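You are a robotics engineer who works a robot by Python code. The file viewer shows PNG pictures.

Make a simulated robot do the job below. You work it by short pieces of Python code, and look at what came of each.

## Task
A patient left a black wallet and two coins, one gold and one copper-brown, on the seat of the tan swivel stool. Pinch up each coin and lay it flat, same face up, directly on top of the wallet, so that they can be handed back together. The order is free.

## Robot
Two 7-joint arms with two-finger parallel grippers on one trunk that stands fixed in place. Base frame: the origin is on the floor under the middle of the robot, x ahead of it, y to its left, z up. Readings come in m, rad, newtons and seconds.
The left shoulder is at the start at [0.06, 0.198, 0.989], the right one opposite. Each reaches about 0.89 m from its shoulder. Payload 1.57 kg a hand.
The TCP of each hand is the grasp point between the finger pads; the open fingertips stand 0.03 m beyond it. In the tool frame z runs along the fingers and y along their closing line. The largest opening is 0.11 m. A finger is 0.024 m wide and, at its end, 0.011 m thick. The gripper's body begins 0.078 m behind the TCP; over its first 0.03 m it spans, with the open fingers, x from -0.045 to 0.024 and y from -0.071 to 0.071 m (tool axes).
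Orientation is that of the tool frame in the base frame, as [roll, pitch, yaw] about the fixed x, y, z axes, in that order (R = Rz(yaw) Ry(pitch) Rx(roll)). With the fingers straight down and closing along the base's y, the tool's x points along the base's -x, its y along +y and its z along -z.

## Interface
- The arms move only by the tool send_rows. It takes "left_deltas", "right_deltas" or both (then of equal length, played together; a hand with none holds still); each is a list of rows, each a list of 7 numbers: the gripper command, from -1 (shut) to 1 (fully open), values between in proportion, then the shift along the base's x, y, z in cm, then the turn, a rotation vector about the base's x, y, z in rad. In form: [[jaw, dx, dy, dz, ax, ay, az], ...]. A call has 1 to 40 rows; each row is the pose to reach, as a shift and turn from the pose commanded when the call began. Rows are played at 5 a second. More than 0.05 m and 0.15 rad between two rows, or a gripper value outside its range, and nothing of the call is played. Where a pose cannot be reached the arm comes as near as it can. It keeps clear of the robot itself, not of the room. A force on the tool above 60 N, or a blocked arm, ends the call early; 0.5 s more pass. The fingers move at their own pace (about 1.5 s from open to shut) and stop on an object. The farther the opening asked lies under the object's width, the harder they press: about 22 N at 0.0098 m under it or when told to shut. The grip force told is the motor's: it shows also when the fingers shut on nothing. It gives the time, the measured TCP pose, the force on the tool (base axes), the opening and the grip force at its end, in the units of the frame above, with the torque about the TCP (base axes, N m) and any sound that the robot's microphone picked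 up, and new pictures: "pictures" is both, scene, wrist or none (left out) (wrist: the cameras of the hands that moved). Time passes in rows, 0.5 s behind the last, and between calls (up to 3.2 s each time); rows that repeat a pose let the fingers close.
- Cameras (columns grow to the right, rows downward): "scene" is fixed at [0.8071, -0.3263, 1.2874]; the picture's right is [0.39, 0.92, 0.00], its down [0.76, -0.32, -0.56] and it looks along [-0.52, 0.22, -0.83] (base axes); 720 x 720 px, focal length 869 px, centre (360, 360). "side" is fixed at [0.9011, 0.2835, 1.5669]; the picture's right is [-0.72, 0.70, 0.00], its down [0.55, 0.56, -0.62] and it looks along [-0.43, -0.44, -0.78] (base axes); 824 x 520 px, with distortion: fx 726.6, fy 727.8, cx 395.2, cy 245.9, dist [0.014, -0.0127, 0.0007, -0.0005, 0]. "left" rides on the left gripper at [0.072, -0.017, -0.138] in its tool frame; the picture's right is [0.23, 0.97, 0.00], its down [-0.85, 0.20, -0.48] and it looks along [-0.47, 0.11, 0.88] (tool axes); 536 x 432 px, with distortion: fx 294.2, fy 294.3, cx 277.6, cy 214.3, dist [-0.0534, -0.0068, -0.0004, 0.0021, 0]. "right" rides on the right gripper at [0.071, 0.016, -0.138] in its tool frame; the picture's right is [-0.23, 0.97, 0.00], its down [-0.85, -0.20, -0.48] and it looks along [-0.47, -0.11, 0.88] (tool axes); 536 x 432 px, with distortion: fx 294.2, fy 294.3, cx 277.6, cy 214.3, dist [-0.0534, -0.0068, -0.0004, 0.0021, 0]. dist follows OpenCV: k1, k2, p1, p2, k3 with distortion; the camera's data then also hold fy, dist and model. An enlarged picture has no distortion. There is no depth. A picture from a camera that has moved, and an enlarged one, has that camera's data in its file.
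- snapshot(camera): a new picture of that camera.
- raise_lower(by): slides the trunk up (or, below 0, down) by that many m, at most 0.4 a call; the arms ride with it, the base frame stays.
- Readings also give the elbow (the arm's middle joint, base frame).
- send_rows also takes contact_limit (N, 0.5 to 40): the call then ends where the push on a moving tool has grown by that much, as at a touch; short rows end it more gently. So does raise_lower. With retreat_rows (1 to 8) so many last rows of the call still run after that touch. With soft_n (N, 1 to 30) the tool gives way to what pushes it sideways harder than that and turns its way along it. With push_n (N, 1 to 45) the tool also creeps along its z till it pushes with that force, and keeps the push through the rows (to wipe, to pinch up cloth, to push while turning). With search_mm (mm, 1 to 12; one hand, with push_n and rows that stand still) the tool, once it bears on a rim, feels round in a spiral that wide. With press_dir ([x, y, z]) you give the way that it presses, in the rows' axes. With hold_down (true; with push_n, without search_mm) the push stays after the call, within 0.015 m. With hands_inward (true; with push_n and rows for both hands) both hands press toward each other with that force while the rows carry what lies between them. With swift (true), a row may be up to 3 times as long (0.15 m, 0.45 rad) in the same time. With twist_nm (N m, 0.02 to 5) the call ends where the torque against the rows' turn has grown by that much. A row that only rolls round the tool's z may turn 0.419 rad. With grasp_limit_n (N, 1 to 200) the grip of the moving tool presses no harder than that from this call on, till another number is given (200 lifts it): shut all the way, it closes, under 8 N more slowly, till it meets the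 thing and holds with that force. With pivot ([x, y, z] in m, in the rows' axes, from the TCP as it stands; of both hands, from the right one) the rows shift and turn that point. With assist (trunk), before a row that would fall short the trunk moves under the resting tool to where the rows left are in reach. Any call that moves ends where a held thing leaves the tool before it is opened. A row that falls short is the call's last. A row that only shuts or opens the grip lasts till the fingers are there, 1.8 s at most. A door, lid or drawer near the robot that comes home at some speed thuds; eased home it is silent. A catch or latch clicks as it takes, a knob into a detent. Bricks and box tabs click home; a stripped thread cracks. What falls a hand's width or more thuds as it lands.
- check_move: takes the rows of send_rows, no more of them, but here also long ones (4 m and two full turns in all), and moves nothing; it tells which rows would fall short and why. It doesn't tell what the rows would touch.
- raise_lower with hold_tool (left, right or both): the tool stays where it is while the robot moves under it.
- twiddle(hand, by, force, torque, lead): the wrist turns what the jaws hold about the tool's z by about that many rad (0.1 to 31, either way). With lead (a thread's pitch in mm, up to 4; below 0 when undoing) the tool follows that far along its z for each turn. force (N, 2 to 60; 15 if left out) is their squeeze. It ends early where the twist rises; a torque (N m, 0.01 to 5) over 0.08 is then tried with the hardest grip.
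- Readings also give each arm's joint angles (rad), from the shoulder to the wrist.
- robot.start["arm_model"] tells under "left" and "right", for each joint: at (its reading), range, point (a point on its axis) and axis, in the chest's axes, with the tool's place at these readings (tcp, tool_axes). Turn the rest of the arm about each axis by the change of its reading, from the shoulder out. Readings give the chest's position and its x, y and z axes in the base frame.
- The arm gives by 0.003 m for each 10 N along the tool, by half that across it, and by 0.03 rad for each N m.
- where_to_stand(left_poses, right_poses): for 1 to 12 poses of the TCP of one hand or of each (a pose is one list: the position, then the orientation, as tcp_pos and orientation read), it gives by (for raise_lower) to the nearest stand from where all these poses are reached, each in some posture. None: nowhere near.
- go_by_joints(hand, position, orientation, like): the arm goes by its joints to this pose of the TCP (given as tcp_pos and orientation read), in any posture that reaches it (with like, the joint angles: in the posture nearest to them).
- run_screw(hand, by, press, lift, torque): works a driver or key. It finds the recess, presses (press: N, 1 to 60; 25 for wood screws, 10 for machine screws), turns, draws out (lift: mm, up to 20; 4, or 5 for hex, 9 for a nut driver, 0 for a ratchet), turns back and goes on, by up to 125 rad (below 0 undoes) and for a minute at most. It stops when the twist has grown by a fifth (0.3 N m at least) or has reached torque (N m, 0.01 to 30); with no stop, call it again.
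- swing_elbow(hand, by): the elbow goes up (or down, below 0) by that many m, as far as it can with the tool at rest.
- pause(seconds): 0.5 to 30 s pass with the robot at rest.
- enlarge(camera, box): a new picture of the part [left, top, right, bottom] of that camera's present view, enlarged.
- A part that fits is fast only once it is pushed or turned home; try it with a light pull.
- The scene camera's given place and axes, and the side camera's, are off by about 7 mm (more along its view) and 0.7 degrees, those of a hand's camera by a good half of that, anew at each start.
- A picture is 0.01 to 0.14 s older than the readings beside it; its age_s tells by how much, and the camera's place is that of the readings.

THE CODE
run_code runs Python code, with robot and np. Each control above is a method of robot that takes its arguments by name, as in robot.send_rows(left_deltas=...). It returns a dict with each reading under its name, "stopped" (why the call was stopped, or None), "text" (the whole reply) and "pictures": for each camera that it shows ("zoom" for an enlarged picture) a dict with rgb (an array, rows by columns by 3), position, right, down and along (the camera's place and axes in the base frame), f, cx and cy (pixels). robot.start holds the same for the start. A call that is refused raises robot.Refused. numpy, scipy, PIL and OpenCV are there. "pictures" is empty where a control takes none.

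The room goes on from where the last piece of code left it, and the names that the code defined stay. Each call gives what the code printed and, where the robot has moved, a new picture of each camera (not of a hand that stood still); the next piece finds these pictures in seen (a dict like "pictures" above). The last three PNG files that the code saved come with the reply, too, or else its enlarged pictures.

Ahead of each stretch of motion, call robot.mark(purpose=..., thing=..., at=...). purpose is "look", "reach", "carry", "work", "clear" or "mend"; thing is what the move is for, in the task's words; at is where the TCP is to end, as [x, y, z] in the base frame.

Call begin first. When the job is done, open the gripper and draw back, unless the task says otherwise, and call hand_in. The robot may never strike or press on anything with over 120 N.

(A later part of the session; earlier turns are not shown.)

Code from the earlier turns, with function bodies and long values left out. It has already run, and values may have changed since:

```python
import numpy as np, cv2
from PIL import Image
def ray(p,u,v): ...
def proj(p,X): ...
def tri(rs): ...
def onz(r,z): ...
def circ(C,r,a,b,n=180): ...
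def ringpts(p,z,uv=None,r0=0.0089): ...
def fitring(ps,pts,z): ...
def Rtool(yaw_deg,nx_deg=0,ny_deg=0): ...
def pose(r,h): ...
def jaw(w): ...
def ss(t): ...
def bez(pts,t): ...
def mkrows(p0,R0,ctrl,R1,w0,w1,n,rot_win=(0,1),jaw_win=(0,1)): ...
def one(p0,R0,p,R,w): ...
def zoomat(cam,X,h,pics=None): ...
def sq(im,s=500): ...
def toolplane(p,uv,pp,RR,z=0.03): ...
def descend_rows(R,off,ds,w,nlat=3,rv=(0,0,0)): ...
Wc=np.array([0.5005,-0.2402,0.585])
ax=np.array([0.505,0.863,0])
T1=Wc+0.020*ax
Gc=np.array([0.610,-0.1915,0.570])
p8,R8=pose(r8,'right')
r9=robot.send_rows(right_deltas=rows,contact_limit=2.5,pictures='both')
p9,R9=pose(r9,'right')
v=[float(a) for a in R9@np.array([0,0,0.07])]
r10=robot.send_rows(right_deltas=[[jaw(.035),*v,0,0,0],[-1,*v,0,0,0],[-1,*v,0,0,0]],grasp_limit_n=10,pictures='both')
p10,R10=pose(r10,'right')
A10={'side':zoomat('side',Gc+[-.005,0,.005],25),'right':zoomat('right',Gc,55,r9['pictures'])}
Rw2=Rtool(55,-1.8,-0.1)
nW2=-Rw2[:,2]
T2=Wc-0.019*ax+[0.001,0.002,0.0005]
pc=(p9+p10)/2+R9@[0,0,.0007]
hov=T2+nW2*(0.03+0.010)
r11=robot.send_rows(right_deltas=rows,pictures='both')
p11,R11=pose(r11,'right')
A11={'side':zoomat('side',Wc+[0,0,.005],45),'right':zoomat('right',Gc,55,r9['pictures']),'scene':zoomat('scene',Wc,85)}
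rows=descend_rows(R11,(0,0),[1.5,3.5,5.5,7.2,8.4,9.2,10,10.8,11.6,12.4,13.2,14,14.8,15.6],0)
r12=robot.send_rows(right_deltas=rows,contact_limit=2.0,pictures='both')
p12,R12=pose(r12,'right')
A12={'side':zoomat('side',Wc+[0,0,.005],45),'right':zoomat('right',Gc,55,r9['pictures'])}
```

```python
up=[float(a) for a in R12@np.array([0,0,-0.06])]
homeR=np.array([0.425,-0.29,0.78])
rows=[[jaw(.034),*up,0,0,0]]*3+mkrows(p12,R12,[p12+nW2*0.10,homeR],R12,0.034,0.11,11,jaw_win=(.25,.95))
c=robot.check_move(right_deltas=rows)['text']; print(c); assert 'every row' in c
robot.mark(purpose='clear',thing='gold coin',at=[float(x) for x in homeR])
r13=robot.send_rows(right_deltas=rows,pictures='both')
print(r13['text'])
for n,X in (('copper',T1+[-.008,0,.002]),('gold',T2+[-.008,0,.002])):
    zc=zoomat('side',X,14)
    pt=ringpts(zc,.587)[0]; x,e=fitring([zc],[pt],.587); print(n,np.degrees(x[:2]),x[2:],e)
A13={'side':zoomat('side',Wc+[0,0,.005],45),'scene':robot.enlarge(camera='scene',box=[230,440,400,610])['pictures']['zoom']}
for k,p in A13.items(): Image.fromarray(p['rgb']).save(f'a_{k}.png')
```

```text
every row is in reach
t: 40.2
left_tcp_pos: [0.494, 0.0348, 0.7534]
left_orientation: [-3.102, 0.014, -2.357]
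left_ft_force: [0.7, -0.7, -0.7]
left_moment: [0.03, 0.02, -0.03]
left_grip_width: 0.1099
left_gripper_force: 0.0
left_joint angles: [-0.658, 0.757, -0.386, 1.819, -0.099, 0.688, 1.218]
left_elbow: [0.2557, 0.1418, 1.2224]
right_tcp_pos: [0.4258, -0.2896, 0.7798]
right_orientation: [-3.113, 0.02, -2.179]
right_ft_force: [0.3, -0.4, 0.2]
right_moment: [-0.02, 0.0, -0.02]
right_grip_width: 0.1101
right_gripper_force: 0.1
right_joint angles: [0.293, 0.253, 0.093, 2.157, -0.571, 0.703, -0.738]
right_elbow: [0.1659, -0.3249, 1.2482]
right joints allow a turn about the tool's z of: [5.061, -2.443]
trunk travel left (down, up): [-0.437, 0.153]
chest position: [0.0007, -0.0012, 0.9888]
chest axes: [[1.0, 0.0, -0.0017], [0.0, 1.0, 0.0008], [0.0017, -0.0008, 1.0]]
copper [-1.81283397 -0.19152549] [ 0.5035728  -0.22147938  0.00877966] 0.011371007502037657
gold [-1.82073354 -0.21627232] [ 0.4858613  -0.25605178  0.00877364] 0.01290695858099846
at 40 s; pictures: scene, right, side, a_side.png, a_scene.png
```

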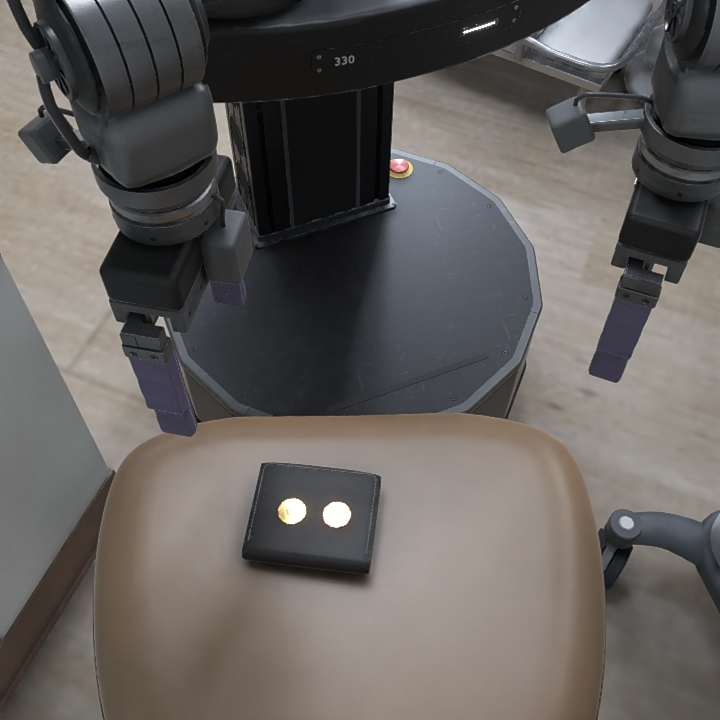

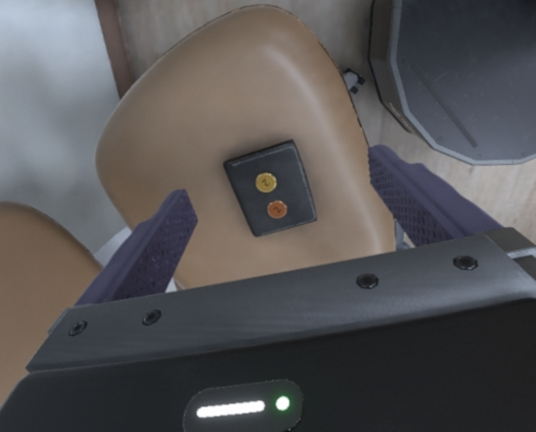

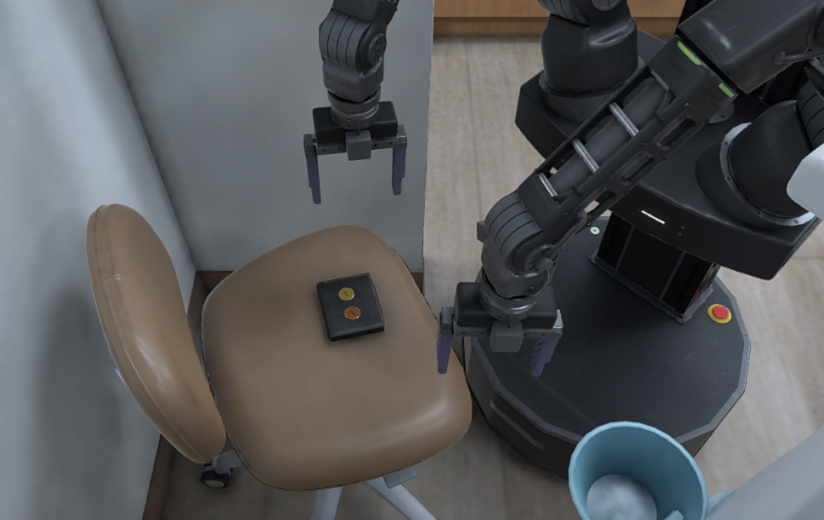

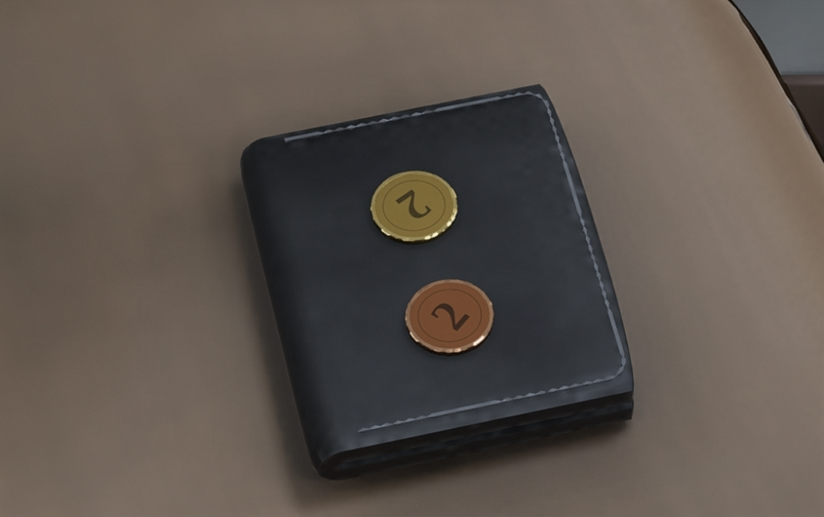

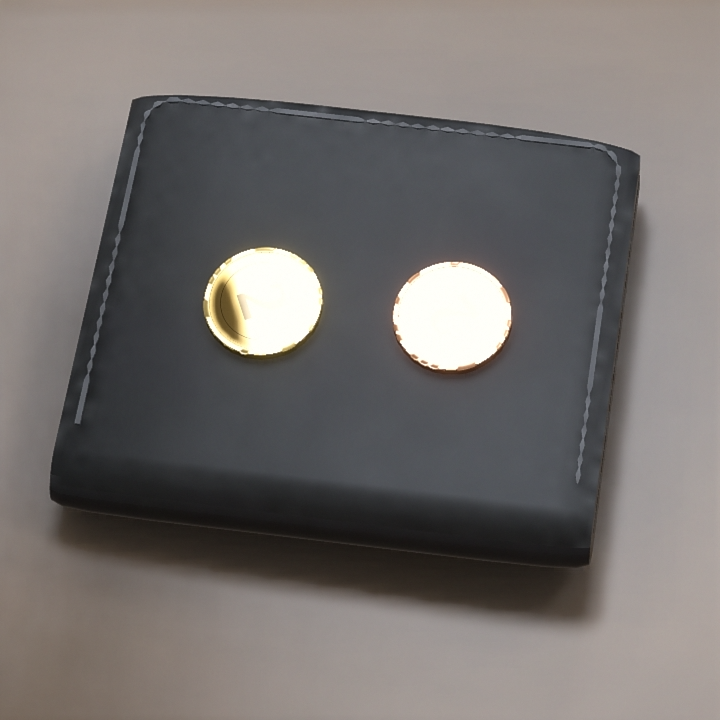

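Request:
hand_in()

```text
Handed in.
```

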